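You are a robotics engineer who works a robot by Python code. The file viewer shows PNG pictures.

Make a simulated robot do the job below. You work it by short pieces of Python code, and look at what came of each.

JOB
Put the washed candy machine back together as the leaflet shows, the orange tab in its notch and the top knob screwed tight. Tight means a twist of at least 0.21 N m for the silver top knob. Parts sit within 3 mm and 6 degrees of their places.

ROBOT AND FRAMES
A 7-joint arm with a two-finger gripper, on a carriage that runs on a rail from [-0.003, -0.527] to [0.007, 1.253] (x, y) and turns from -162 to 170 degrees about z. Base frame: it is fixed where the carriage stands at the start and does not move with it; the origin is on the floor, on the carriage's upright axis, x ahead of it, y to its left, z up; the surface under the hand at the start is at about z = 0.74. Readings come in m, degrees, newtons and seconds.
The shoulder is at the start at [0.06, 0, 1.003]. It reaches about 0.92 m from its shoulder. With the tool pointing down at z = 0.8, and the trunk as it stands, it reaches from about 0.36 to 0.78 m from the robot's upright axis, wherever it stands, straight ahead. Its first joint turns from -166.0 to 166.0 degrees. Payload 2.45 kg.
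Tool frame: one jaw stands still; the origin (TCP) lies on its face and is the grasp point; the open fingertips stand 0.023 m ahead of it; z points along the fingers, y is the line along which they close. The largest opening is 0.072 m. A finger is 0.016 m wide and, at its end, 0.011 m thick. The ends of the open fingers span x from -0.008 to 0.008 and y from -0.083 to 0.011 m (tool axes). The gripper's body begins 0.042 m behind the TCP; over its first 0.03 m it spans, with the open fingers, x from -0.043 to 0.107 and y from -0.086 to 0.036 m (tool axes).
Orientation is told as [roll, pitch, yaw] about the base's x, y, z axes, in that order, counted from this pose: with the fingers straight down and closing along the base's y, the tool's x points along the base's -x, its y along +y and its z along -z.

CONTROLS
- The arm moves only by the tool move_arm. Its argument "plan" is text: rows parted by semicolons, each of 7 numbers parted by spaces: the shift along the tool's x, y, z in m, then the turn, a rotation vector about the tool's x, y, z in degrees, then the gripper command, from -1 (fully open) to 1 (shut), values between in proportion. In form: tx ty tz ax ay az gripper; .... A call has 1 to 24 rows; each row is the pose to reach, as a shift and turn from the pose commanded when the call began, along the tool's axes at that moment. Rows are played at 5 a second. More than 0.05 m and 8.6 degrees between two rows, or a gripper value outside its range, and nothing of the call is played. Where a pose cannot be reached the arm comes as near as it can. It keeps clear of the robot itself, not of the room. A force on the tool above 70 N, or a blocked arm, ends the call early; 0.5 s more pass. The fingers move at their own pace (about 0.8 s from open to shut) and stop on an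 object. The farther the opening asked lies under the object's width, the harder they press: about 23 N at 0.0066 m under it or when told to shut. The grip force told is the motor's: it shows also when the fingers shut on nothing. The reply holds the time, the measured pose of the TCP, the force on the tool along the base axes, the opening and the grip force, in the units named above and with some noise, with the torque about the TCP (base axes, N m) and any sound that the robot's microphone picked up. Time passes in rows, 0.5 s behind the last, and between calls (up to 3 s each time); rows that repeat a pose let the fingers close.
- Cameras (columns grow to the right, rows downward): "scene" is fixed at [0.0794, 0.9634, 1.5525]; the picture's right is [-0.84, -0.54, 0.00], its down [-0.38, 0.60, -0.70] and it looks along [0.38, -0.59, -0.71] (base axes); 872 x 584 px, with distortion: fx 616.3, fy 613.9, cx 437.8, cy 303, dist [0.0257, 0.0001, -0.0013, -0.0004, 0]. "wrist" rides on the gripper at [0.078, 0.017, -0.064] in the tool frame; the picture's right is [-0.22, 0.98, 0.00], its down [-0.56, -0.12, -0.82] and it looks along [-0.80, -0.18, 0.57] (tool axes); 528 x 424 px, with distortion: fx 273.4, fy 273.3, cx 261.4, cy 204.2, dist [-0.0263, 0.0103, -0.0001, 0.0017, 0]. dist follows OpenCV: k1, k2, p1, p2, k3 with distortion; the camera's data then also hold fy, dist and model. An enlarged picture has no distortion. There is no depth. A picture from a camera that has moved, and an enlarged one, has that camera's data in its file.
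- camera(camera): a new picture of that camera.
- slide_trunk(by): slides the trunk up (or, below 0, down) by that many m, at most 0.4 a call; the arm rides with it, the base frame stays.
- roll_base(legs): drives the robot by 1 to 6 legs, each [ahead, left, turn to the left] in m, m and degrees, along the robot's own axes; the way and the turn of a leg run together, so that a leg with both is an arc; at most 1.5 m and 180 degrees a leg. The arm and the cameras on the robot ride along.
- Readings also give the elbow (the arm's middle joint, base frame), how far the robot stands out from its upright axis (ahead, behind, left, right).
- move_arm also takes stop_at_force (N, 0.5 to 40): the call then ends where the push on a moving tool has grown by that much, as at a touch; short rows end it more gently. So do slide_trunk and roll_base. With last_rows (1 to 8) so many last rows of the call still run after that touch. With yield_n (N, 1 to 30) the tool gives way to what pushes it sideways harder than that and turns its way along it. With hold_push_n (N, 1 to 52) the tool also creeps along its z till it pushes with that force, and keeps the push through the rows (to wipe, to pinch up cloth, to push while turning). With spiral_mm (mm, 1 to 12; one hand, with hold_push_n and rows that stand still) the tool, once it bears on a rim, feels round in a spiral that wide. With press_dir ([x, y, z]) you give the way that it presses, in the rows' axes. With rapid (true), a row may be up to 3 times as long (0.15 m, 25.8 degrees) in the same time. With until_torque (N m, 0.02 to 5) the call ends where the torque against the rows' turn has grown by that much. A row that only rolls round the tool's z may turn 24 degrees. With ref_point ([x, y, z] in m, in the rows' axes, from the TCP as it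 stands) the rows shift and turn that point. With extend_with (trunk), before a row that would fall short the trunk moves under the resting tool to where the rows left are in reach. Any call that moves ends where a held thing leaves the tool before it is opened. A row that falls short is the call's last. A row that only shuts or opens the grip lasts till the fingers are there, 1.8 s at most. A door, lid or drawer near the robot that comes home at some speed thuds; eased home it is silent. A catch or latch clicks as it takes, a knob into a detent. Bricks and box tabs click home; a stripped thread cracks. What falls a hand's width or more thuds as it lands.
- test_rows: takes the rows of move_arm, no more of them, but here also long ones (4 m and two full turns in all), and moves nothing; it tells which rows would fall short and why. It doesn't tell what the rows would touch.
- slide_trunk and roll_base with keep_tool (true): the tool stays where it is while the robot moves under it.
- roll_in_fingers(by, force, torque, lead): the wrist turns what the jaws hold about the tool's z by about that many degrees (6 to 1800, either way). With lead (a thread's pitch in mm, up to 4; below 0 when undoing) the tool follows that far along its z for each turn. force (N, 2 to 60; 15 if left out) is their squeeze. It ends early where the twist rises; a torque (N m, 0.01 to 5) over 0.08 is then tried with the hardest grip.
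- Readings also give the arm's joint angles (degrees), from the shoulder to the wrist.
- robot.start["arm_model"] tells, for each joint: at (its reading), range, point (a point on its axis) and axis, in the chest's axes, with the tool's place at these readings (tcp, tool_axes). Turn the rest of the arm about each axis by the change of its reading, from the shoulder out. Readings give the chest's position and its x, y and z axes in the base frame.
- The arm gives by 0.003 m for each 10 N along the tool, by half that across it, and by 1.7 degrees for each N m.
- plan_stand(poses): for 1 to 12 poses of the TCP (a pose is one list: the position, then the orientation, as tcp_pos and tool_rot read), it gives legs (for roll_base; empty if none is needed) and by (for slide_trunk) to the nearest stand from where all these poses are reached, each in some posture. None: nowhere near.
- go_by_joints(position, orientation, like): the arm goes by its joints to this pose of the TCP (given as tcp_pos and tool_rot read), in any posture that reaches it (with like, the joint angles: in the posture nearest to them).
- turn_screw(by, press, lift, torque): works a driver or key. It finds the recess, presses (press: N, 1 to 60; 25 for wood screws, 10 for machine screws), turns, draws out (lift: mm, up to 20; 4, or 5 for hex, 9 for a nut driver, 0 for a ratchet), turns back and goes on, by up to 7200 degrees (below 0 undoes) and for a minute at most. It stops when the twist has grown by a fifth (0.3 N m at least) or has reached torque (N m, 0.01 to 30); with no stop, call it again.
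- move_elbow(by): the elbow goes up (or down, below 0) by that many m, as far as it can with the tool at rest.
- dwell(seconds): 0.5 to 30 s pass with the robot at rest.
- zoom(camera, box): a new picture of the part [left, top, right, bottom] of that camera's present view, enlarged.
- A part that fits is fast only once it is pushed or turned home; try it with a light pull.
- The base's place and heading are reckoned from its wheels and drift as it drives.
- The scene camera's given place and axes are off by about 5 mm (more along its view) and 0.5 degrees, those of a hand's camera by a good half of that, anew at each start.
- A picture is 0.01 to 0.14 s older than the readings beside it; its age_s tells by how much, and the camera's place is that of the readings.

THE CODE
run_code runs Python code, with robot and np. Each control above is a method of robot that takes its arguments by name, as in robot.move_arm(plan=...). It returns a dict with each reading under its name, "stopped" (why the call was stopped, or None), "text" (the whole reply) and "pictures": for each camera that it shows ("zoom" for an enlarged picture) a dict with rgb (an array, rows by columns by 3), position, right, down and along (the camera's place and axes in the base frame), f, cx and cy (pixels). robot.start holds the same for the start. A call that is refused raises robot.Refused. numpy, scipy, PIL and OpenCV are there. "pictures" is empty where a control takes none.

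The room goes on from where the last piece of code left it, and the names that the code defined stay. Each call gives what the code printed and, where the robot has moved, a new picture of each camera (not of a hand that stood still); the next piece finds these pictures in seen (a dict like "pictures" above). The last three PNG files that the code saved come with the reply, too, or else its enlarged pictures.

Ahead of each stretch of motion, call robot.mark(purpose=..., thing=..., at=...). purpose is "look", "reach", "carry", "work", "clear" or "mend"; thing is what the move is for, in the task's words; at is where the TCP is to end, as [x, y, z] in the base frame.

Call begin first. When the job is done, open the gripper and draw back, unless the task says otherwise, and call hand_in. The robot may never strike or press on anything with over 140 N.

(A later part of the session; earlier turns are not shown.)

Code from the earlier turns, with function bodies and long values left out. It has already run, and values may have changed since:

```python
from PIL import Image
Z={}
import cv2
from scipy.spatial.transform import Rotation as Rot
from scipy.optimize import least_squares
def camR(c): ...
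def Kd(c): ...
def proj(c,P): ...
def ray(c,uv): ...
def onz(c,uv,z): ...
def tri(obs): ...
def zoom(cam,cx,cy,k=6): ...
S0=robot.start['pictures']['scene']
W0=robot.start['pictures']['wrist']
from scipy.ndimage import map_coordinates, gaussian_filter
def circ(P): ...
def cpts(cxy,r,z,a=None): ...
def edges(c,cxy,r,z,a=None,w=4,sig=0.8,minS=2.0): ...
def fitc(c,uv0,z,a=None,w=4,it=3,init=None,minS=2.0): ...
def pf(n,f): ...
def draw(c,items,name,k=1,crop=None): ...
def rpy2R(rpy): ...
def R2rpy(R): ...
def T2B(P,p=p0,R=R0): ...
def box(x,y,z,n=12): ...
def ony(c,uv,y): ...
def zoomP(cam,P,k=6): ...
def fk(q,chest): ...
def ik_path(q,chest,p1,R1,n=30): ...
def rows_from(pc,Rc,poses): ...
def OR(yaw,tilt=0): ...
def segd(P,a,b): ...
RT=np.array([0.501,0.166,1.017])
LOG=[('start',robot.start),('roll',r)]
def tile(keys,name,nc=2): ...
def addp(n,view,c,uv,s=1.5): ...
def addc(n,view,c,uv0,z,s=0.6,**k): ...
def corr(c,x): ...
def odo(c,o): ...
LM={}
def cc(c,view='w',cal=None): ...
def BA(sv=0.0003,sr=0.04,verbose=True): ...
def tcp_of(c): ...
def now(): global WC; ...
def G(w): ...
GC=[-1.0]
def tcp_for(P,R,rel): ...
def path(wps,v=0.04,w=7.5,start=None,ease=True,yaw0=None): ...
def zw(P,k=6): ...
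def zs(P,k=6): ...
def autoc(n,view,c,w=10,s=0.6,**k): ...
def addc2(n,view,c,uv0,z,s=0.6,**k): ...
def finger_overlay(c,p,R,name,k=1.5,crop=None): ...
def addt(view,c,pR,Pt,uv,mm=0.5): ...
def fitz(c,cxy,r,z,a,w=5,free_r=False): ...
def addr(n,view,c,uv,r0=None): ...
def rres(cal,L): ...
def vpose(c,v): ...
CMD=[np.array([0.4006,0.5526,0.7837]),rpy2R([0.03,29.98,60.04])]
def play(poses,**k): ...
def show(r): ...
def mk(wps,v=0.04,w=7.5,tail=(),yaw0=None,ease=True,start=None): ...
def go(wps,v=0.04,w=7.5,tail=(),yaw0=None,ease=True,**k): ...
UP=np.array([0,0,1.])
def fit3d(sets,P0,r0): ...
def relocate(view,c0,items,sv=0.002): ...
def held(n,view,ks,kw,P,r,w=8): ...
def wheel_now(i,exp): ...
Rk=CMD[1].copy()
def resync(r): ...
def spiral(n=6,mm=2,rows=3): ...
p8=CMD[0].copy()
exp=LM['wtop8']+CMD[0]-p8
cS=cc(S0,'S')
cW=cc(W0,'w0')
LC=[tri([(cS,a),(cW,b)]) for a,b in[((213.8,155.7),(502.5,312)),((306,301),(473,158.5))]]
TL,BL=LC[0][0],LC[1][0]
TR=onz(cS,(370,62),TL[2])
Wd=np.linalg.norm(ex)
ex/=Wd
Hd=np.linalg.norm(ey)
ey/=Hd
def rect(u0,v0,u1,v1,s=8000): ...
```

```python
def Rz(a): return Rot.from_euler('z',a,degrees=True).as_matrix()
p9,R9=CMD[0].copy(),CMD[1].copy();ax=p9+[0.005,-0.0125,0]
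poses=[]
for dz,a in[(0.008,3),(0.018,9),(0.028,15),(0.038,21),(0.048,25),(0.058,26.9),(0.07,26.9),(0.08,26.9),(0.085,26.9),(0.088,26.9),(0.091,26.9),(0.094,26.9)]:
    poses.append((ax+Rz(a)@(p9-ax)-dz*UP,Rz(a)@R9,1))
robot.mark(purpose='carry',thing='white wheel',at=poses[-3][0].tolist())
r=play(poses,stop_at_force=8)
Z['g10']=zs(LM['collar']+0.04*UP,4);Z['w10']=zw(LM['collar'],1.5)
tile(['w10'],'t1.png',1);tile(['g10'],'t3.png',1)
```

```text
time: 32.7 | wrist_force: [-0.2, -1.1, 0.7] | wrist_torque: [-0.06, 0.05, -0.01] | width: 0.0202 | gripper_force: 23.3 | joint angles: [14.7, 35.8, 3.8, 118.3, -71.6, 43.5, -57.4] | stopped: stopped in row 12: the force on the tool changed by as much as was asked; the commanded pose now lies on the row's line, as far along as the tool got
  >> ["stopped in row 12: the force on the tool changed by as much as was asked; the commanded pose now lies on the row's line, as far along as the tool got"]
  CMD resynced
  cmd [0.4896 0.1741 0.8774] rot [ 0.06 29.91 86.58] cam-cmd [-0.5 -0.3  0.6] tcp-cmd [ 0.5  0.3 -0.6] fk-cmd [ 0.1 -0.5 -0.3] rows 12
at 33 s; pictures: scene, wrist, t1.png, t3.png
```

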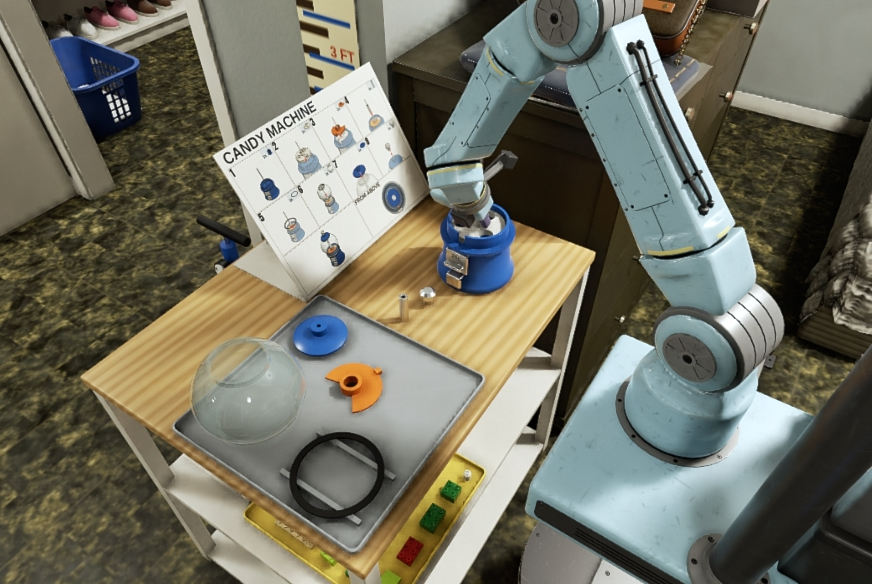

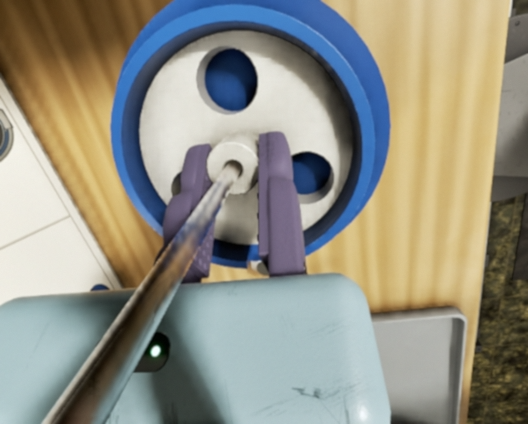

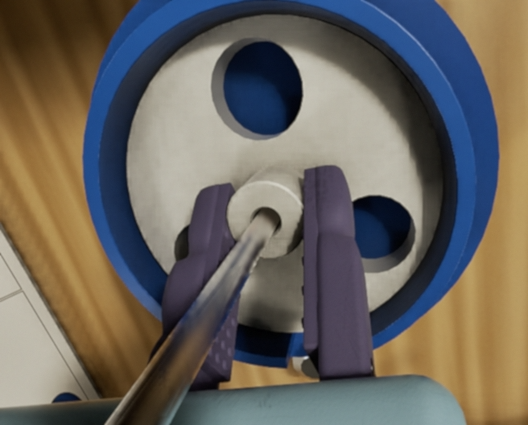

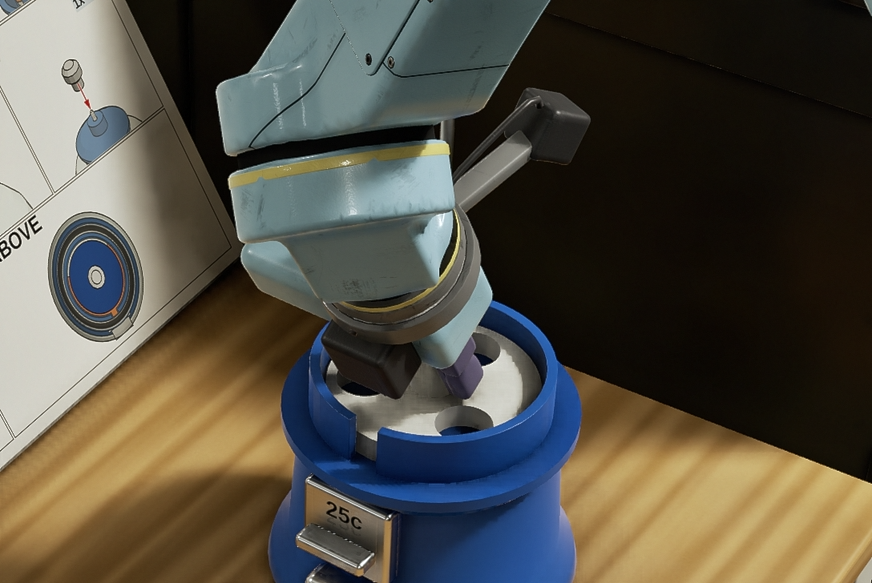

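```python
ch=np.array([0.0009,0.3631,1.0043])
for y1 in (180,190,200,210,-125):
    y2=y1-163.7 if y1>0 else y1+196.3
    q=np.array(r['joint angles']);print('---',y1,y2)
    po=tcp_for([0.522,0.529,0.752],OR(y1,30),[-0.003,-0.018,0.023]);pd=tcp_for([0.5013,0.165,0.858],OR(y2,30),[-0.003,-0.018,0.023])
    seq=[('out',(0.487,0.25,0.96),87,30),('mid',(0.5,0.38,0.95),(y1+87)/2,30),('pre',po+0.06*UP,y1,30),('orange',po,y1,30),('pre',po+0.06*UP,y1,30),('mid',(0.5,0.35,1.02),(y1+y2)/2,30),('over',pd+0.19*UP,y2,30),('down',pd,y2,30)]
    for n,p,y,t in seq:
        q,e,s,pts=ik_path(q,ch,np.array(p),OR(y,t));print(n,q.round(0),round(e,4),round(s,3),'rod-forearm',round(segd(RT,pts[4],pts[5]),3))
    print(robot.test_rows(plan=rows_from(*CMD,[(np.array(p),OR(y,t),-1) for n,p,y,t in seq]))['text'])
c=cc(Z['orange'],'S');O=LM['orange'];print(O,LM['oc1'],LM['oc2'],LM['tab'])
f=fitc(c,None,O[2],init=(O[:2],0.018));pf('hub',f)
f=fitc(c,None,LM['oc1'][2],init=(O[:2],0.0495),a=np.linspace(-100,5,60));pf('plate',f)
print('plate bottom',fitz(c,O[:2],0.0495,0.745,np.linspace(135,170,30),w=3))
print(onz(c,[(547,198),(575,183),(596,205),(566,222)],LM['tab'][2])-O)
```

```text
--- 180 16.30000000000001
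out [ 10.  26.   9. 118. -63.  57. -67.] 0.0 0.111 rod-forearm 0.202
mid [  1.  23.  17. 127. -79.  40. -71.] 0.0 0.074 rod-forearm 0.301
pre [  -5.   40.   21.  129. -134.   33.  -47.] 0.0 0.067 rod-forearm 0.335
orange [  -4.   50.   22.  128. -146.   41.  -42.] 0.0 0.084 rod-forearm 0.312
pre [  -5.   40.   21.  129. -134.   33.  -47.] 0.0 0.067 rod-forearm 0.335
mid [  1.  20.  14. 114. -61.  67. -77.] 0.0 0.123 rod-forearm 0.318
over [ 14.  31.  -3.  84. -50. 110. -66.] 0.0 0.101 rod-forearm 0.233
down [ 15.  45.  -1.  95. -38.  79. -45.] 0.0 0.117 rod-forearm 0.098
every row is in reach
--- 190 26.30000000000001
out [ 10.  26.   9. 118. -63.  57. -67.] 0.0 0.111 rod-forearm 0.202
mid [  2.  22.  17. 129. -81.  37. -72.] 0.0 0.067 rod-forearm 0.297
pre [  -0.   41.   24.  129. -142.   30.  -50.] 0.0 0.071 rod-forearm 0.315
orange [   1.   51.   25.  128. -153.   39.  -48.] 0.0 0.087 rod-forearm 0.288
pre [  -0.   41.   24.  129. -142.   30.  -50.] 0.0 0.071 rod-forearm 0.315
mid [  2.  18.  15. 117. -62.  61. -81.] 0.0 0.116 rod-forearm 0.316
over [ 13.  30.  -3.  87. -51. 105. -70.] 0.0 0.106 rod-forearm 0.233
down [ 14.  44.  -1.  98. -42.  74. -48.] 0.0 0.119 rod-forearm 0.1
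every row is in reach
--- 200 36.30000000000001
out [ 10.  26.   9. 118. -63.  57. -67.] 0.0 0.111 rod-forearm 0.202
mid [  3.  21.  17. 130. -84.  33. -73.] 0.0 0.06 rod-forearm 0.292
pre [   5.   42.   28.  129. -149.   26.  -55.] 0.0 0.075 rod-forearm 0.294
orange [   6.   52.   28.  128. -158.   36.  -54.] 0.0 0.09 rod-forearm 0.264
pre [   5.   42.   28.  129. -149.   26.  -55.] 0.0 0.075 rod-forearm 0.294
mid [  2.  16.  14. 120. -63.  53. -86.] 0.0 0.104 rod-forearm 0.312
over [ 12.  28.  -3.  91. -52.  99. -74.] 0.0 0.111 rod-forearm 0.233
down [ 13.  43.  -1. 101. -45.  69. -51.] 0.0 0.12 rod-forearm 0.102
every row is in reach
--- 210 46.30000000000001
out [ 10.  26.   9. 118. -63.  57. -67.] 0.0 0.111 rod-forearm 0.202
mid [  4.  21.  17. 131. -86.  30. -73.] 0.0 0.053 rod-forearm 0.288
pre [   9.   43.   30.  128. -153.   21.  -60.] 0.0 0.079 rod-forearm 0.275
orange [  10.   53.   31.  127. -161.   30.  -61.] 0.0 0.092 rod-forearm 0.242
pre [   9.   43.   30.  128. -153.   21.  -60.] 0.0 0.079 rod-forearm 0.275
mid [  2.  15.  12. 123. -62.  46. -91.] 0.0 0.09 rod-forearm 0.307
over [ 10.  25.  -4.  94. -52.  92. -79.] 0.0 0.116 rod-forearm 0.233
down [ 11.  41.  -3. 105. -47.  63. -55.] 0.0 0.119 rod-forearm 0.103
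every row is in reach
--- -125 71.30000000000001
out [ 10.  26.   9. 118. -63.  57. -67.] 0.0 0.111 rod-forearm 0.202
mid [  4.  36.   3.  99. -18.  88. -11.] 0.0 0.122 rod-forearm 0.222
pre [ -9.  40.   1. 122.  97.  24.  29.] 0.0 0.043 rod-forearm 0.271
orange [-13.  49.  -4. 121. 110.  30.  13.] 0.0 0.06 rod-forearm 0.275
pre [ -9.  40.   1. 122.  97.  24.  29.] 0.0 0.043 rod-forearm 0.271
mid [ 11.  30.   7.  96. -22.  99. -10.] 0.0 0.117 rod-forearm 0.229
over [ 24.  20.  15. 103. -61.  80. -85.] 0.0 0.123 rod-forearm 0.232
down [ 21.  38.  12. 114. -69.  56. -53.] 0.0 0.108 rod-forearm 0.102
every row is in reach
[0.5218 0.5291 0.7618] [0.5702 0.5376 0.7487] [0.4897 0.5674 0.7487] [0.5037 0.481  0.7525]
hub            c=[0.5218 0.5291] d=35.73mm z=0.7618 rms=0.14 n=117
plate          c=[0.5215 0.5293] d=99.46mm z=0.7487 rms=0.05 n=60
plate bottom (np.float64(0.7445278281836162), 0.0495, np.float64(0.039343788479414415), 30)
[[-0.0112 -0.046  -0.0093]
 [-0.0146 -0.0546 -0.0093]
 [-0.0242 -0.0515 -0.0093]
 [-0.0208 -0.0422 -0.0093]]
at 33 s; pictures: scene, wrist
```

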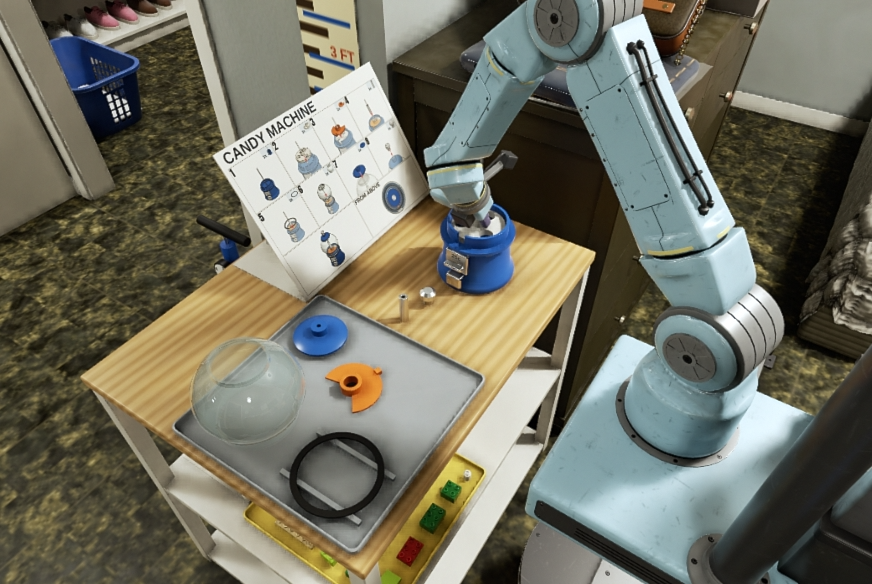

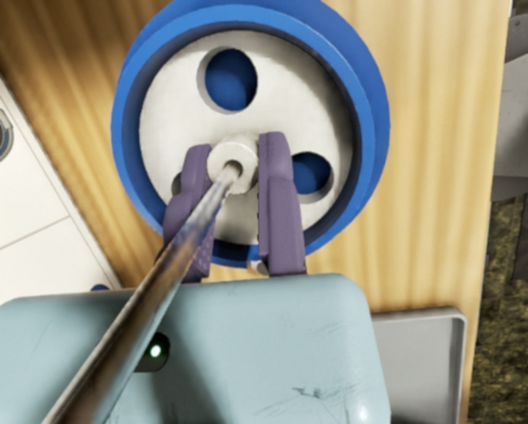

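```python
def solid(x,y,z,s=0.004):
    g=np.meshgrid(*[np.linspace(a,b,max(2,int((b-a)/s)+1)) for a,b in(x,y,z)]);return np.stack([k.ravel() for k in g],1)
Ral=Rz(12.57)
BODY=np.vstack([solid((-.019,.019),(-.086,.036),(-.078,-.042)),solid((-.043,-.019),(-.05,.02),(-.078,-.042)),solid((.07,.108),(-.015,.015),(-.092,-.052))@Ral.T,solid((.03,.085),(-.006,.006),(-.1,-.068))@Ral.T]+[cpts((0,0),rr,z,np.arange(0,360,8)) for rr,z in[(.036,-.076),(.036,-.09),(.038,-.11),(.045,-.13),(.055,-.15),(.06,-.18)]])
def rodclear(poses):
    out=[]
    for p,R,g in poses:
        P=T2B(BODY,p,R);out.append(np.sqrt(((P[:,:2]-LM['rod'][:2])**2).sum(1)+np.maximum(P[:,2]-LM['rod'][2],0)**2).min()-0.003)
    return (np.array(out)*1e3).round(0)
p,R=CMD[0].copy(),CMD[1].copy();e=R2rpy(R)
EO=[0,30,190];RO=rpy2R(EO)
po=tcp_for([0.5217,0.5292,0.7524],RO,[-0.004,-0.018-0.001,0.023])
p1=p+0.003*R[:,1]
rel=[(p,R,G(0.030)),(p1,R,G(0.034))]
poses=mk([(p1+0.002*R[:,1]-0.04*R[:,2],e,G(0.036)),(p1+0.006*R[:,1]+[0.005,0.105,0.07],[0,30,94],G(0.04)),(np.array([0.505,0.42,0.915]),[0,30,150],G(0.048)),(po+0.05*UP+0.005*RO[:,1],EO,G(0.05))],start=(p1,R))
print(rodclear(rel+poses),len(poses))
if rodclear(rel+poses).min()>6:
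    robot.mark(purpose='clear',thing='white wheel',at=p1.tolist())
    r=play(rel)
    robot.mark(purpose='reach',thing='orange plate with tab',at=po.tolist())
    r=play(poses)
    Z['w11o']=zw(LM['orange']-0.01*UP,2.2);Z['w11h']=zw(LM['orange'],4);Z['b11']=zoom('scene',478,228,6)
    tile(['w11o','w11h'],'t1.png');tile(['b11'],'t3.png',1)
```

```text
[ 10.  10.  14.  15.  24.  48.  75.  96. 110. 123. 138. 155. 174. 196. 220. 244. 264. 266. 268. 268.] 18
time: 33.9 | wrist_force: [-0.5, 0.4, 0.5] | wrist_torque: [0.02, -0.02, -0.01] | width: 0.0343 | gripper_force: 0.0 | joint angles: [14.6, 35.8, 3.6, 118.8, -72.0, 43.1, -56.8] | stopped: None
  cmd [0.4866 0.1743 0.8774] rot [ 0.07 30.08 86.7 ] cam-cmd [ 1.  -1.7 -0.8] tcp-cmd [ 2.3 -0.1 -1. ] fk-cmd [ 0.6 -0.6 -1.8] rows 2
time: 38.0 | wrist_force: [-0.1, -0.6, -0.4] | wrist_torque: [-0.01, -0.02, -0.03] | width: 0.0483 | gripper_force: 0.1 | joint angles: [-0.8, 42.3, 24.0, 129.5, -145.9, 31.6, -48.3] | stopped: None
  cmd [0.518  0.5042 0.8243] rot [   0.27   30.3  -169.57] cam-cmd [-0.7 -0.8 -1.5] tcp-cmd [-1.4  0.9 -1.5] fk-cmd [-0.6 -0.2 -1.4] rows 18
at 38 s; pictures: scene, wrist, t1.png, t3.png
```

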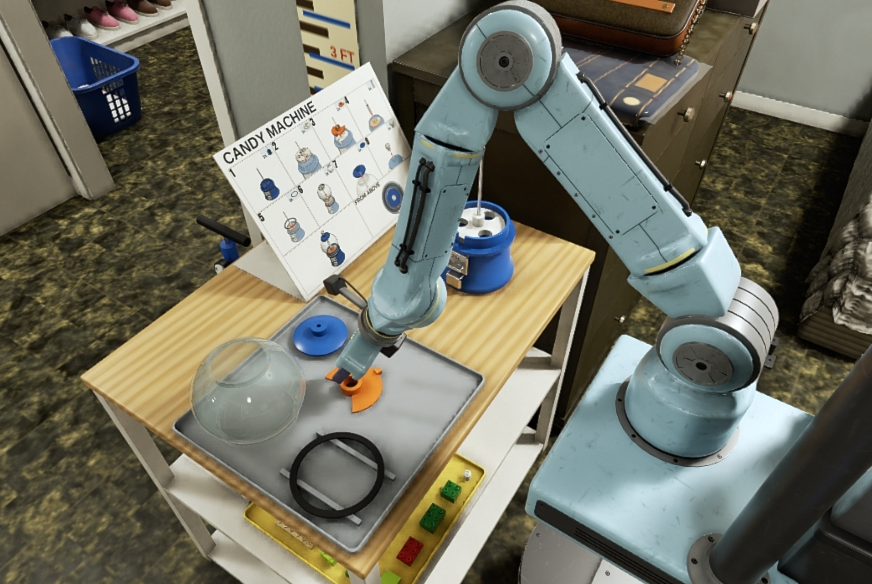

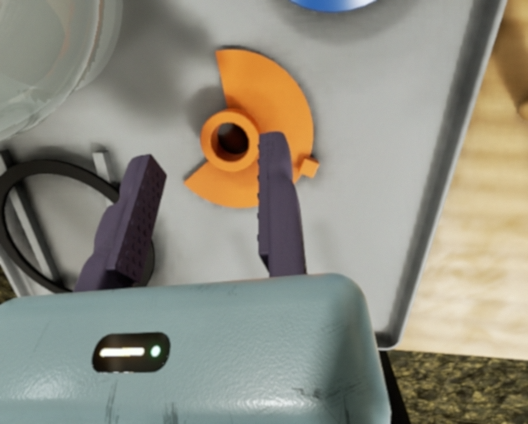

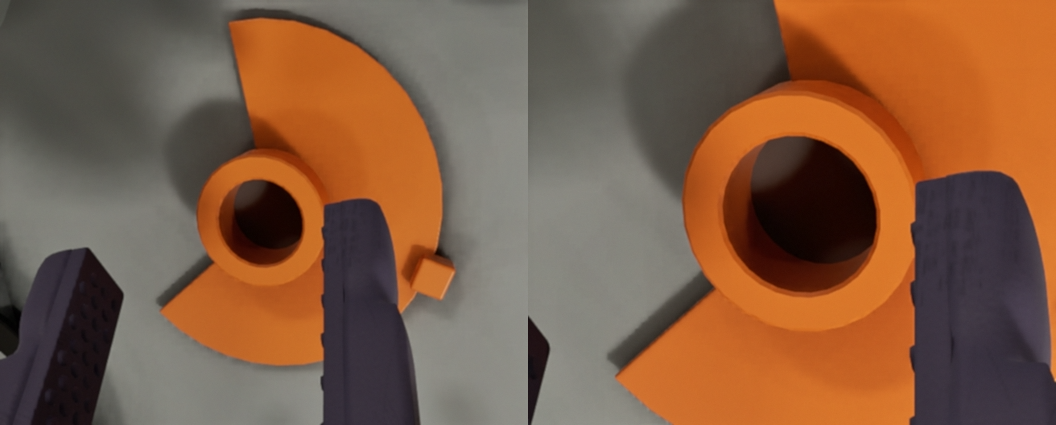

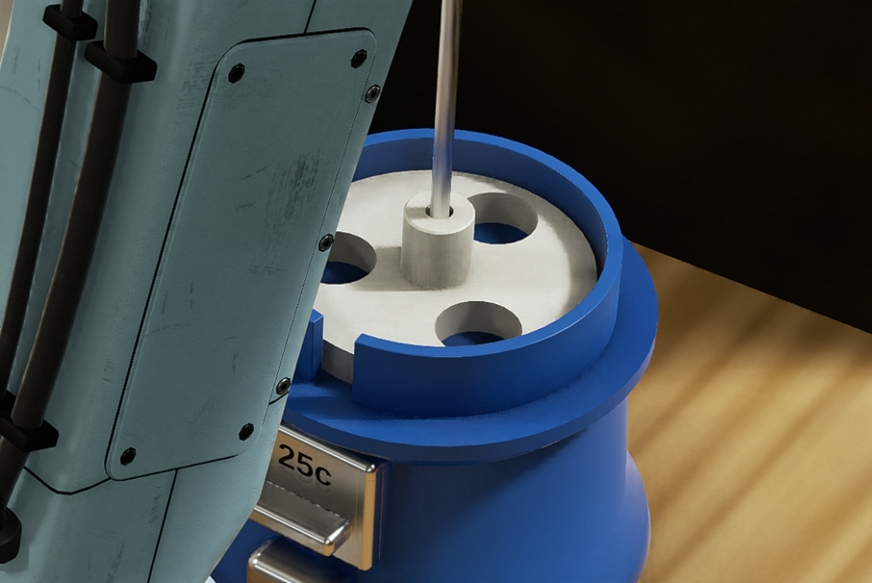

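```python
autoc('orange','w11',Z['w11h'],w=14,s=1.2)
addp('oc1','w11',Z['w11o'],(229,21),1);addp('oc2','w11',Z['w11o'],(159.5,311.5),1);addp('tab','w11',Z['w11o'],(433.5,279),1)
Z['w11b']=zw(LM['bar1'],6);Z['w11g']=zoom('wrist',66,70,3)
BA(sv=0.001,sr=0.08,verbose=False)
pv,Rv=vpose(Z['w11h'],'w11');print(pv,(pv-CMD[0])*1e3,R2rpy(Rv),LM['orange'],LM['oc1'],LM['oc2'],LM['rod'])
tile(['w11b','w11g'],'t1.png')
```

```text
orange/w11     c=[0.5215 0.5285] d=23.15mm z=0.7618 rms=0.03 n=120
S [ 3.7434 -7.5645 -6.9007] [-0.2814 -0.1731 -0.2951] 
W [-0.093  -1.2148 -3.285 ] [-0.1657  0.075   0.1543] +- [0.4137 0.3259 0.6583] 
O [ 0.0001 -0.0014  0.0019] cost 28.152899964981167 84
[0.5175 0.5037 0.823 ] [-0.5023 -0.4549 -1.3226] [   0.2589   30.2991 -169.5816] [0.5217 0.5289 0.7618] [0.5706 0.5371 0.7481] [0.4899 0.567  0.7482] [0.5013 0.165  1.0206]
at 38 s; pictures: t1.png
```

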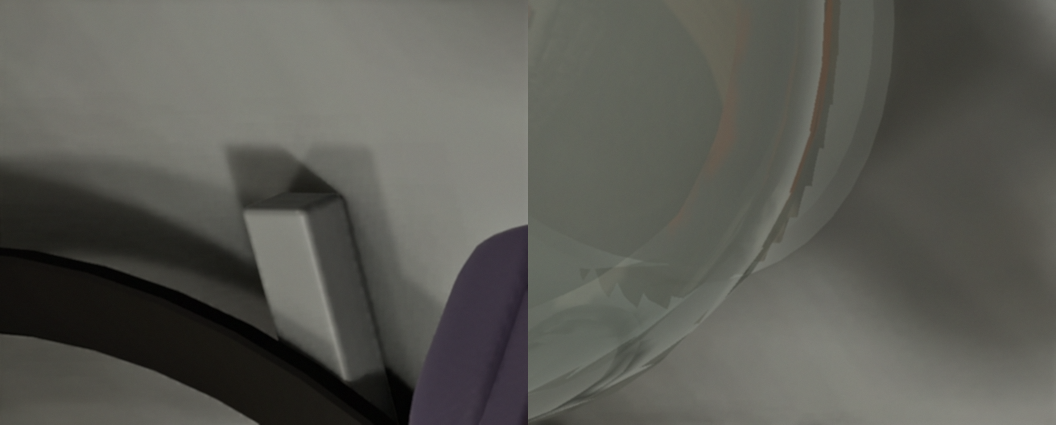

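```python
Z['w11r']=zw(LM['ring'],2.8)
CMD[:]=[pv,Rv]
po=tcp_for([0.5217,0.5289,0.7522],RO,[-0.004,-0.018-0.0006,0.023])
r=go([(po+0.018*UP+0.003*RO[:,1],EO,G(0.05)),(po,EO,G(0.05))],v=0.016,yaw0=190,tail=(G(0.042),1.0))
Z['w12o']=zw(LM['orange']-0.01*UP,1.6);Z['g12']=zs(LM['orange'],6)
tile(['w12o'],'t1.png',1);tile(['g12'],'t3.png',1)
```

```text
time: 40.1 | wrist_force: [-0.3, 0.8, 0.2] | wrist_torque: [-0.02, 0.01, -0.02] | width: 0.0343 | gripper_force: 22.8 | joint angles: [-0.9, 50.3, 24.5, 127.8, -151.9, 37.9, -46.9] | stopped: None
  >> ['mean force: [0.26, -0.03, -0.2]']
  cmd [0.517  0.5092 0.7741] rot [   0.13   29.71 -170.03] cam-cmd [-0.6 -1.3  0.5] tcp-cmd [-0.  -0.4  0.3] fk-cmd [ 0.1 -0.3 -0.4] rows 7
at 40 s; pictures: scene, wrist, t1.png, t3.png
```

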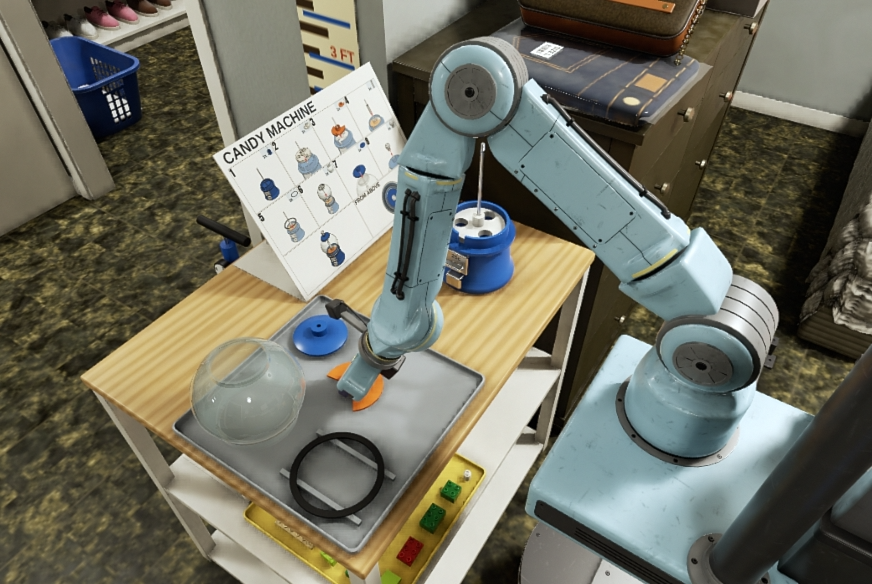

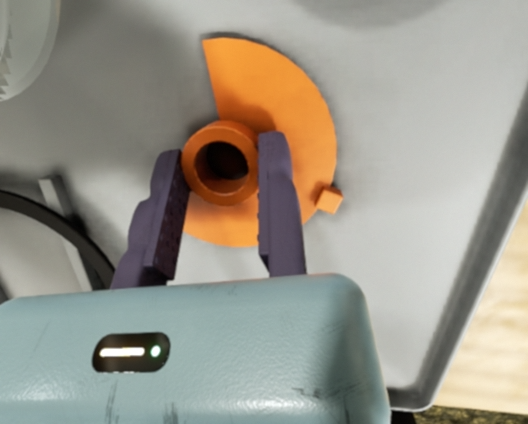

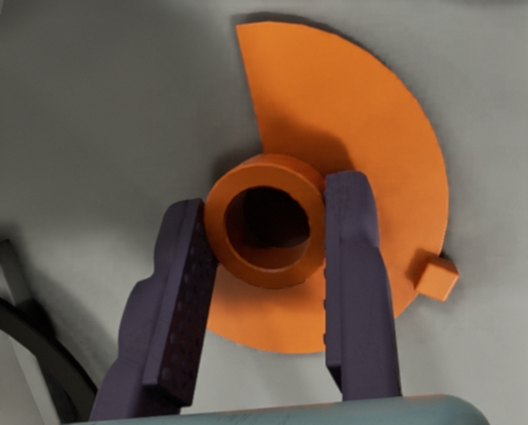

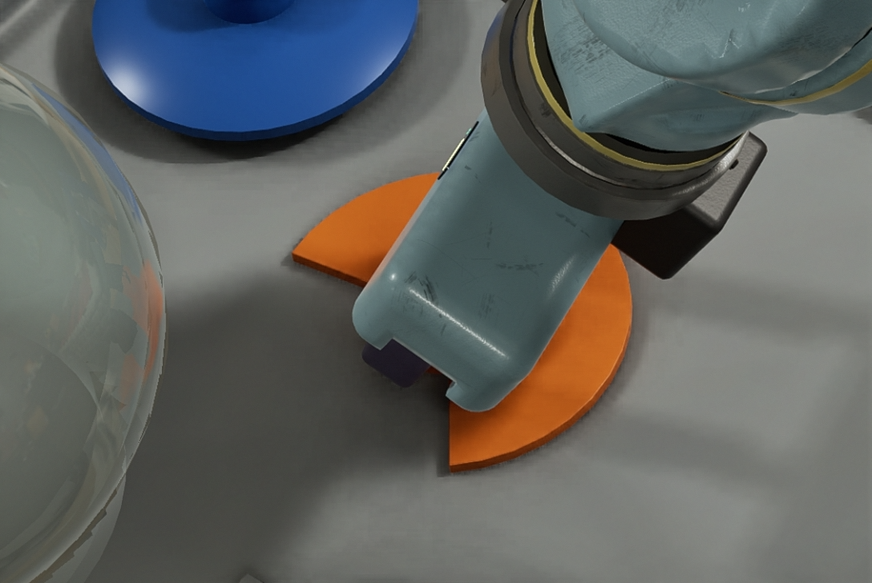

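```python
relO=RO.T@(np.array([0.5219,0.5276,0.7443])-po)
E2=[0,30,26.5];R2o=rpy2R(E2)
pt=tcp_for(LM['rod']+0.012*UP,R2o,relO)
poses=mk([(po+[0,-0.008,0.06],[0,30,184],1),(np.array([0.505,0.37,1.02]),[0,30,100],1),(pt+[0,0.045,0.016],[0,30,38],1),(pt,E2,1)],yaw0=190,w=8)
print(rodclear(poses));print(np.array([p+R@relO for p,R,g in poses])[-12:])
robot.mark(purpose='carry',thing='orange plate with tab',at=tcp_for(np.r_[LM['rod'][:2],0.851],R2o,relO).tolist())
r=play(poses)
Pb=CMD[0]+CMD[1]@relO
Z['w13o']=zw(Pb+0.005*UP,1.7);Z['w13h']=zw(Pb+0.015*UP,3.5);Z['g13']=zs(Pb,6)
tile(['w13o','w13h'],'t1.png');tile(['g13'],'t3.png',1)
```

```text
[274. 275. 277. 275. 256. 237. 219. 203. 190. 180. 173. 168. 165. 160. 158. 158. 156. 141. 127. 116. 105.  88.  79.]
[[0.5247 0.3811 0.9802]
 [0.5233 0.3641 0.9908]
 [0.5217 0.3465 1.0009]
 [0.5198 0.3287 1.0109]
 [0.5176 0.3104 1.0204]
 [0.5151 0.2915 1.0291]
 [0.5125 0.2719 1.0369]
 [0.5098 0.2512 1.0432]
 [0.507  0.2289 1.0475]
 [0.5044 0.2038 1.0481]
 [0.5022 0.1772 1.0385]
 [0.5013 0.165  1.0326]]
time: 45.2 | wrist_force: [-0.5, 0.7, -0.9] | wrist_torque: [0.01, 0.0, -0.04] | width: 0.0343 | gripper_force: 23.1 | joint angles: [9.5, 29.6, -6.5, 88.2, -49.2, 103.0, -70.4] | stopped: None
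  cmd [0.5007 0.184  1.0625] rot [-0.16 30.23 26.51] cam-cmd [-0.1  0.3  1.5] tcp-cmd [-0.2  0.3  0.5] fk-cmd [-0.4  0.1  0.8] rows 23
at 45 s; pictures: scene, wrist, t1.png, t3.png
```

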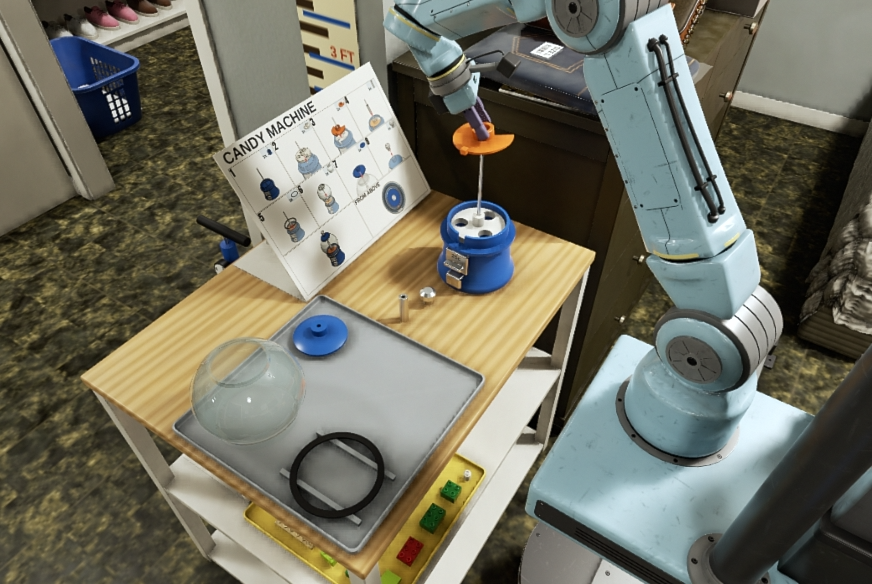

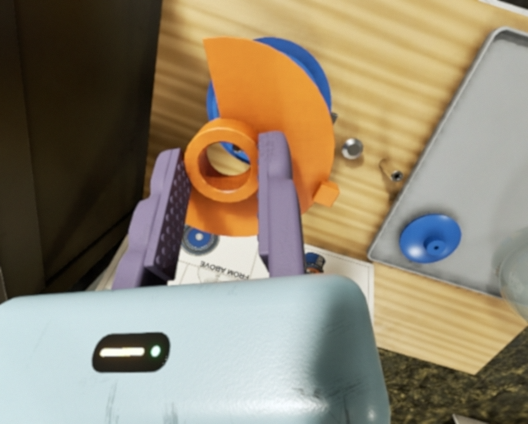

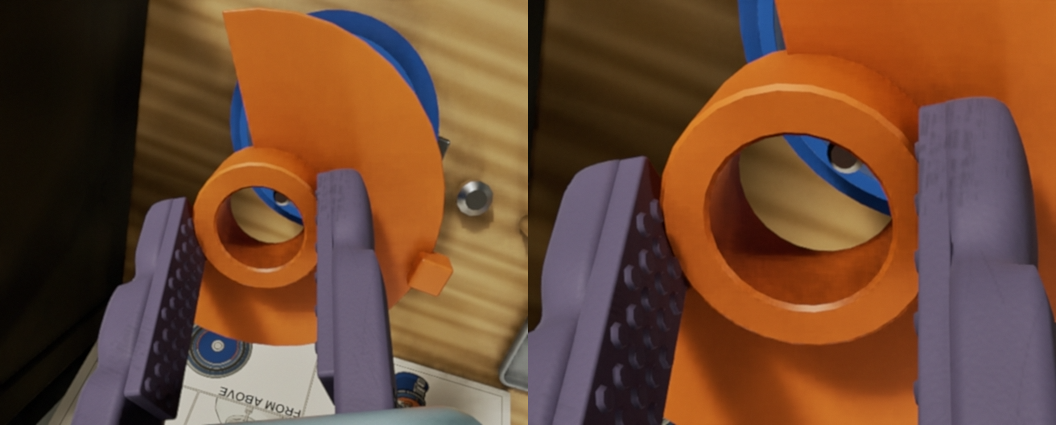

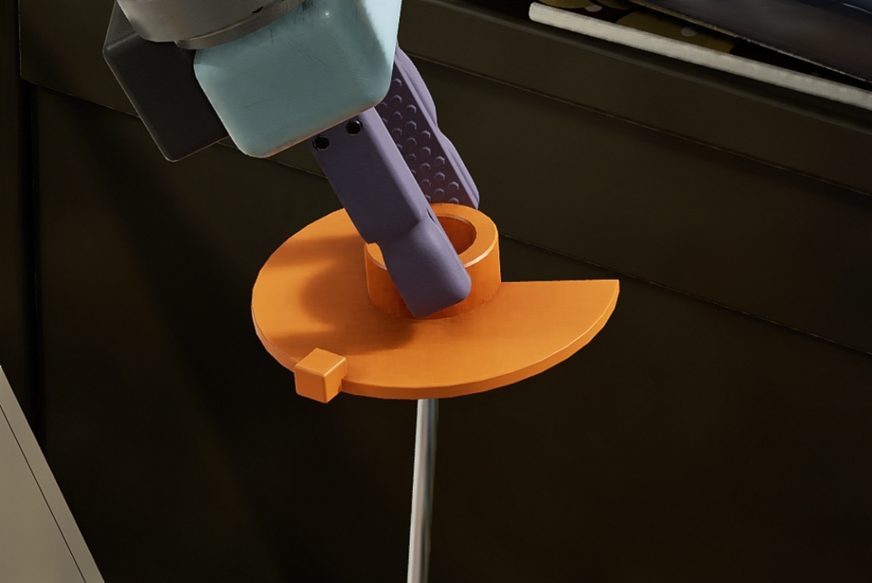

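```python
Z['w13k']=zw(LM['knob']);Z['w13l']=zw(LM['lid'])
autoc('knob','w13',Z['w13k'],w=9);autoc('lid','w13',Z['w13l'],w=6);addp('rod','w13',Z['w13h'],(316,154),1.5)
BA(sv=0.001,sr=0.08,verbose=False)
def model_edges(c,T,circles,w=5,minS=2.0):
    """edge points for circles (r,z,a0,a1) of a body at pose T=(p,R)"""
    im=gaussian_filter(c['rgb'].astype(float),(0.8,0.8,0));out=[];s=np.arange(-w,w+.01,0.25)
    for r_,z_,a0,a1 in circles:
        a=np.linspace(a0,a1,max(8,int(abs(a1-a0)/3)));M=cpts((0,0),r_,z_,a)
        p=proj(c,T2B(M,*T));t=proj(c,T2B(cpts((0,0),r_,z_,a+.5),*T))-p;t/=np.linalg.norm(t,axis=1,keepdims=True);n=np.c_[-t[:,1],t[:,0]]
        for m,pi,ni in zip(M,p,n):
            q=pi+s[:,None]*ni
            if q.min()<1 or q[:,0].max()>im.shape[1]-2 or q[:,1].max()>im.shape[0]-2: continue
            v=gaussian_filter(np.stack([map_coordinates(im[...,k],[q[:,1],q[:,0]],order=1) for k in range(3)],1),(2,0),mode='nearest')
            g=np.linalg.norm(np.gradient(v,0.25,axis=0),axis=1);i=g.argmax()
            if 0<i<len(s)-1 and g[i]>minS: out.append((m,pi+s[i]*ni,ni))
    return [np.array(x) for x in zip(*out)]
def fit_body(T,views,points=(),ws=(6,3,2),free_yaw=True):
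    for w in ws:
        E=[(c,model_edges(c,T,cs,w)) for c,cs in views] if w else []
        def un(x): return T[0]+x[:3],Rot.from_rotvec(x[3:]).as_matrix()@T[1]
        def f(x):
            Tx=un(x)
            return np.concatenate([((proj(c,T2B(M,*Tx))-e)*n).sum(1) for c,(M,e,n) in E]+[(proj(c,T2B(m,*Tx))[0]-uv)*0.8 for c,m,uv in points]+[[x[5]*(1e-3 if free_yaw else 1e3)]])
        s=least_squares(f,np.zeros(6),x_scale=[.001]*3+[.02]*3,loss='cauchy' if w else 'linear',f_scale=0.8);T=un(s.x)
    print('body',T[0],'axis lean deg',np.degrees(T[1][:2,2]).round(2),'heading',np.degrees(np.arctan2(T[1][1,0],T[1][0,0])).round(2),'med px',np.median(abs(s.fun)).round(2))
    return T
def show_body(c,T,circles,name,k=2,crop=None,pts=()):
    draw(c,[T2B(cpts((0,0),r_,z_,np.arange(a0,a1,3.)),*T) for r_,z_,a0,a1 in circles]+[T2B(p,*T) for p in pts],name,k=k,crop=crop)
mc1=cpts((0,0),0.0497,0.004,np.array([120.]))[0];mtab=np.array([0.0513,0,0.008]);mh=np.array([0,0,0.0175])
cg,co,chh=cc(Z['g13'],'S'),cc(Z['w13o'],'w13'),cc(Z['w13h'],'w13')
pts=[(cg,mc1,(619,280)),(cg,mtab,(320.5,362)),(co,mc1,(222.5,12)),(co,mtab,(430,277)),(chh,mh,(271,222)),(cg,mh,(431,238))]
T=fit_body((Pb,Rz(86)),[],pts,ws=(0,))
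To=fit_body(T,[(cg,[(0.0497,0,10,100),(0.0497,0.004,-115,-65)]),(co,[(0.0497,0.004,10,115),(0.0497,0.004,-90,-50)]),(chh,[(0.0118,0.0175,0,360)])],pts[:4])
OC=[(0.0497,0,-120,120),(0.0497,0.004,-120,120),(0.0118,0.0175,0,360),(0.018,0.0175,0,360)]
show_body(cg,To,OC,'o1.png',crop=(230,180,650,430),k=3,pts=[mtab]);show_body(co,To,OC,'o2.png',pts=[mtab])
pv,Rv=vpose(Z['w13h'],'w13');print((pv-CMD[0])*1e3,R2rpy(Rv),LM['rod'])
```

```text
knob/w13       c=[0.5282 0.2932] d=17.46mm z=0.7707 rms=0.09 n=120
lid/w13        c=[0.6326 0.4745] d=7.28mm z=0.7785 rms=0.02 n=120
S [ 3.6998 -7.5748 -6.6917] [-0.2806 -0.1691 -0.2828] 
W [-0.03   -1.1625 -3.3014] [-0.1598  0.055   0.1536] +- [0.4001 0.3216 0.6503] 
O [ 0.0001 -0.001   0.0015] cost 29.07772822484268 87
body [0.5017 0.164  1.0305] axis lean deg [4.65 3.91] heading 84.52 med px 0.27
body [0.5015 0.164  1.0307] axis lean deg [5.39 4.25] heading 84.19 med px 0.5
[ 0.6705 -0.354   1.5807] [-0.1775 30.2575 26.5226] [0.5011 0.1652 1.0207]
at 45 s; pictures: o1.png, o2.png
```

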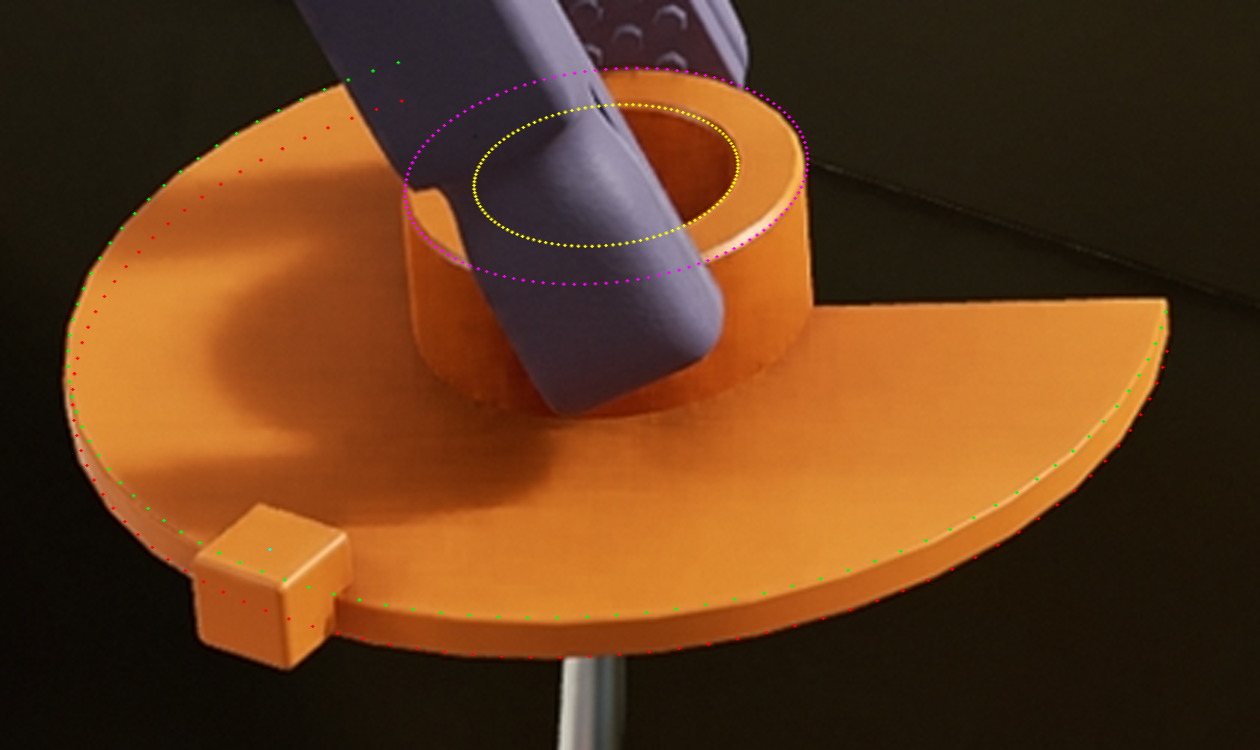

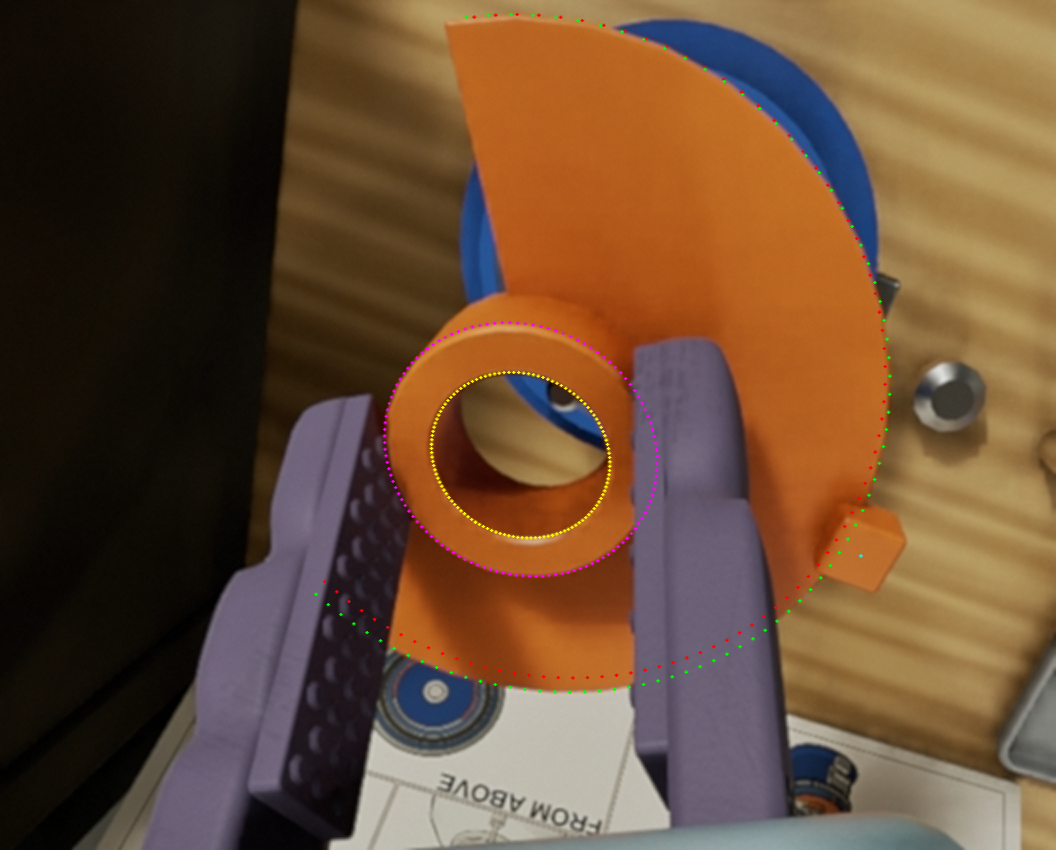

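```python
def level(T,frac=1.0,heading=None):
    n=T[1][:,2];ax=np.cross(n,UP);Q=Rot.from_rotvec(ax/np.linalg.norm(ax)*np.arcsin(np.linalg.norm(ax))*frac).as_matrix()
    if heading is not None:
        x=Q@T[1][:,0];Q=Rz(heading-np.degrees(np.arctan2(x[1],x[0])))@Q
    return Q
AX=np.r_[(LM['rod'][:2]+LM['collar'][:2])/2,0]
CMD[:]=[pv,Rv]
Q=level(To,0.7,86.3);Rn=Q@Rv;en=R2rpy(Rn);off=Q@(pv-To[0]);print(en)
poses=mk([(AX+1.0*UP+off,en,1),(AX+0.8785*UP+off,en,1)],v=0.04)
print(rodclear(poses+[(AX+0.851*UP+off,Rn,1)]))
r=play(poses)
Tg=(AX+0.8785*UP,Q@To[1])
Z['w14o']=zw(Tg[0]+0.005*UP,1.5);Z['w14h']=zw(Tg[0]+0.015*UP,3.5);Z['g14']=zs(Tg[0],6)
tile(['w14o','w14h'],'t1.png');tile(['g14'],'t3.png',1)
```

```text
[ 0.9076 25.5336 29.3304]
[73. 46. 14.  4.  4.  4.  4.]
time: 46.8 | wrist_force: [-0.4, -0.4, -0.9] | wrist_torque: [-0.04, 0.02, -0.01] | width: 0.0343 | gripper_force: 23.3 | joint angles: [12.2, 39.0, -3.7, 99.6, -37.0, 72.9, -54.6] | stopped: None
  cmd [0.498  0.1831 0.9127] rot [ 1.21 25.67 29.03] cam-cmd [1.7 2.6 0.1] tcp-cmd [2.9 1.8 0.2] fk-cmd [ 1.9  1.7 -0.2] rows 6
at 47 s; pictures: scene, wrist, t1.png, t3.png
```

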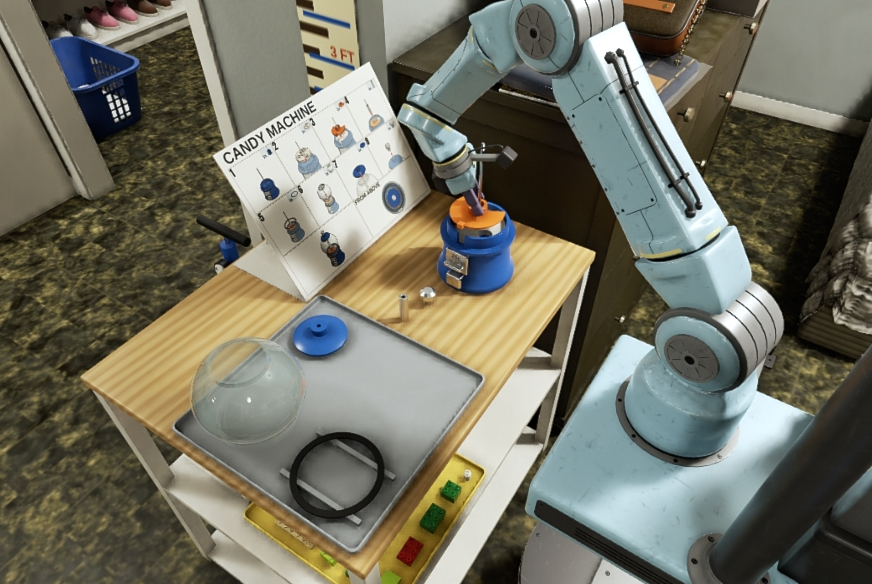

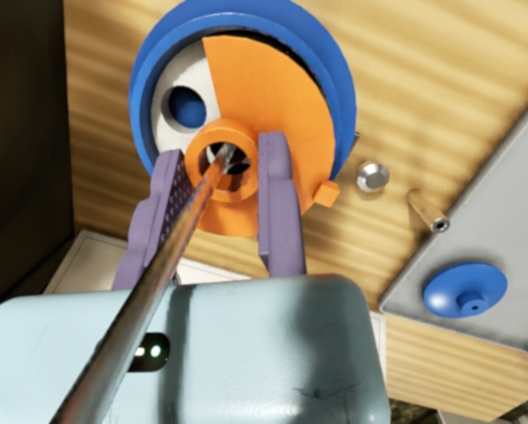

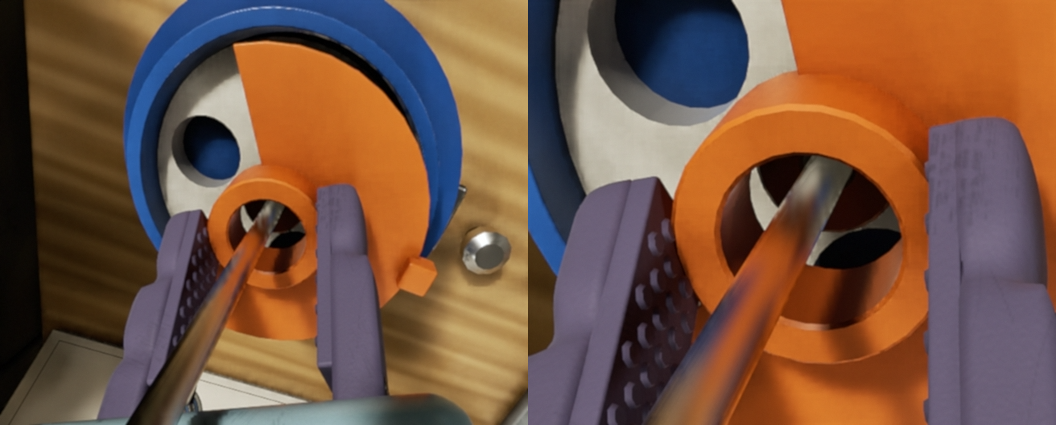

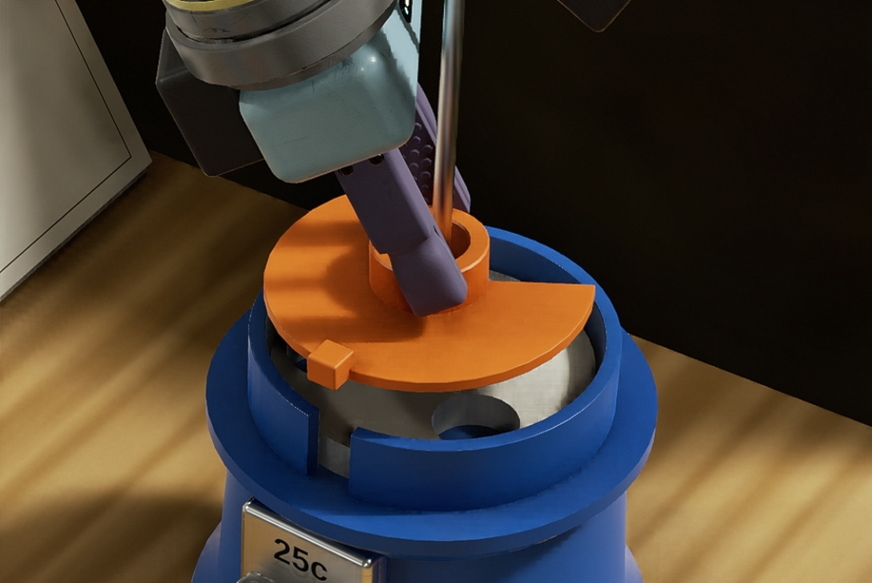

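```python
Z['w14k']=zw(LM['knob']);Z['w14l']=zw(LM['lid']);Z['w14c']=zw(LM['collar']+[-0.02,-0.02,0],2)
autoc('knob','w14',Z['w14k'],w=12);autoc('lid','w14',Z['w14l'],w=8)
BA(sv=0.001,sr=0.08,verbose=False)
cg,co,chh=cc(Z['g14'],'S'),cc(Z['w14o'],'w14'),cc(Z['w14h'],'w14')
pts=[(cg,mc1,(595,285)),(cg,mtab,(331,353)),(co,mc1,(234,42.5)),(co,mtab,(417.5,279)),(chh,mh,(280,241)),(cg,mh,(429,243))]
T=fit_body(Tg,[],pts,ws=(0,))
To=fit_body(T,[(cg,[(0.0497,0,10,100),(0.0497,0.004,-115,-65)]),(co,[(0.0497,0.004,10,115),(0.0497,0.004,-90,-50)]),(chh,[(0.0118,0.0175,0,360)])],pts[:4])
cb=cc(Z['b11'],'S')
hs=[fitc(cb,None,0.851,init=(AX[:2]+0.032*np.array([np.cos(np.radians(a)),np.sin(np.radians(a))]),0.0133),w=5) for a in(146,266)]
for h in hs:pf('pocket',h)
fh=fitc(cb,None,0.8723,init=(AX[:2],0.011),a=np.linspace(200,400,60),w=4);pf('hub',fh)
fw=fitc(cb,None,0.851,init=(AX[:2],0.05),a=np.linspace(205,330,60),w=4);pf('wheel',fw)
pf('collar w14',fitc(cc(Z['w14c'],'w14'),None,LM['collar'][2],init=(AX[:2],0.052),a=np.linspace(150,320,60),w=4))
print('AX',AX,LM['collar'],LM['rod'])
show_body(cg,To,OC,'o1.png',crop=(230,180,650,460),k=3,pts=[mtab]);
draw(chh,[cpts(AX,0.011,0.8723),T2B(cpts((0,0),0.0116,0),*To),T2B(cpts((0,0),0.0118,0.0175),*To)],'o2.png',k=2)
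```

```text
knob/w14       c=[0.528  0.2932] d=17.41mm z=0.7708 rms=0.09 n=120
lid/w14        c=[0.6319 0.4733] d=7.29mm z=0.7787 rms=0.01 n=120
S [ 3.7416 -7.8782 -6.6826] [-0.3026 -0.1722 -0.2875] 
W [-0.1062 -1.1505 -3.2562] [-0.1614  0.0711  0.1627] +- [0.3925 0.3187 0.6472] 
O [ 0.     -0.0009  0.0016] cost 30.033663367598855 89
body [0.5024 0.1673 0.8788] axis lean deg [ 4.21 -0.94] heading 85.96 med px 0.43
body [0.5029 0.1674 0.8793] axis lean deg [ 1.84 -0.12] heading 86.05 med px 0.69
pocket         c=[0.4761 0.1827] d=26.52mm z=0.8510 rms=0.09 n=88
pocket         c=[0.4988 0.1323] d=26.56mm z=0.8510 rms=0.10 n=94
hub            c=[0.502  0.1639] d=21.90mm z=0.8723 rms=0.10 n=49
wheel          c=[0.502  0.1642] d=99.95mm z=0.8510 rms=0.08 n=59
collar w14     c=[0.5009 0.1655] d=103.69mm z=0.8635 rms=0.07 n=51
AX [0.5011 0.1653 0.    ] [0.5011 0.1655 0.8635] [0.501  0.1653 1.0207]
at 47 s; pictures: o1.png, o2.png
```

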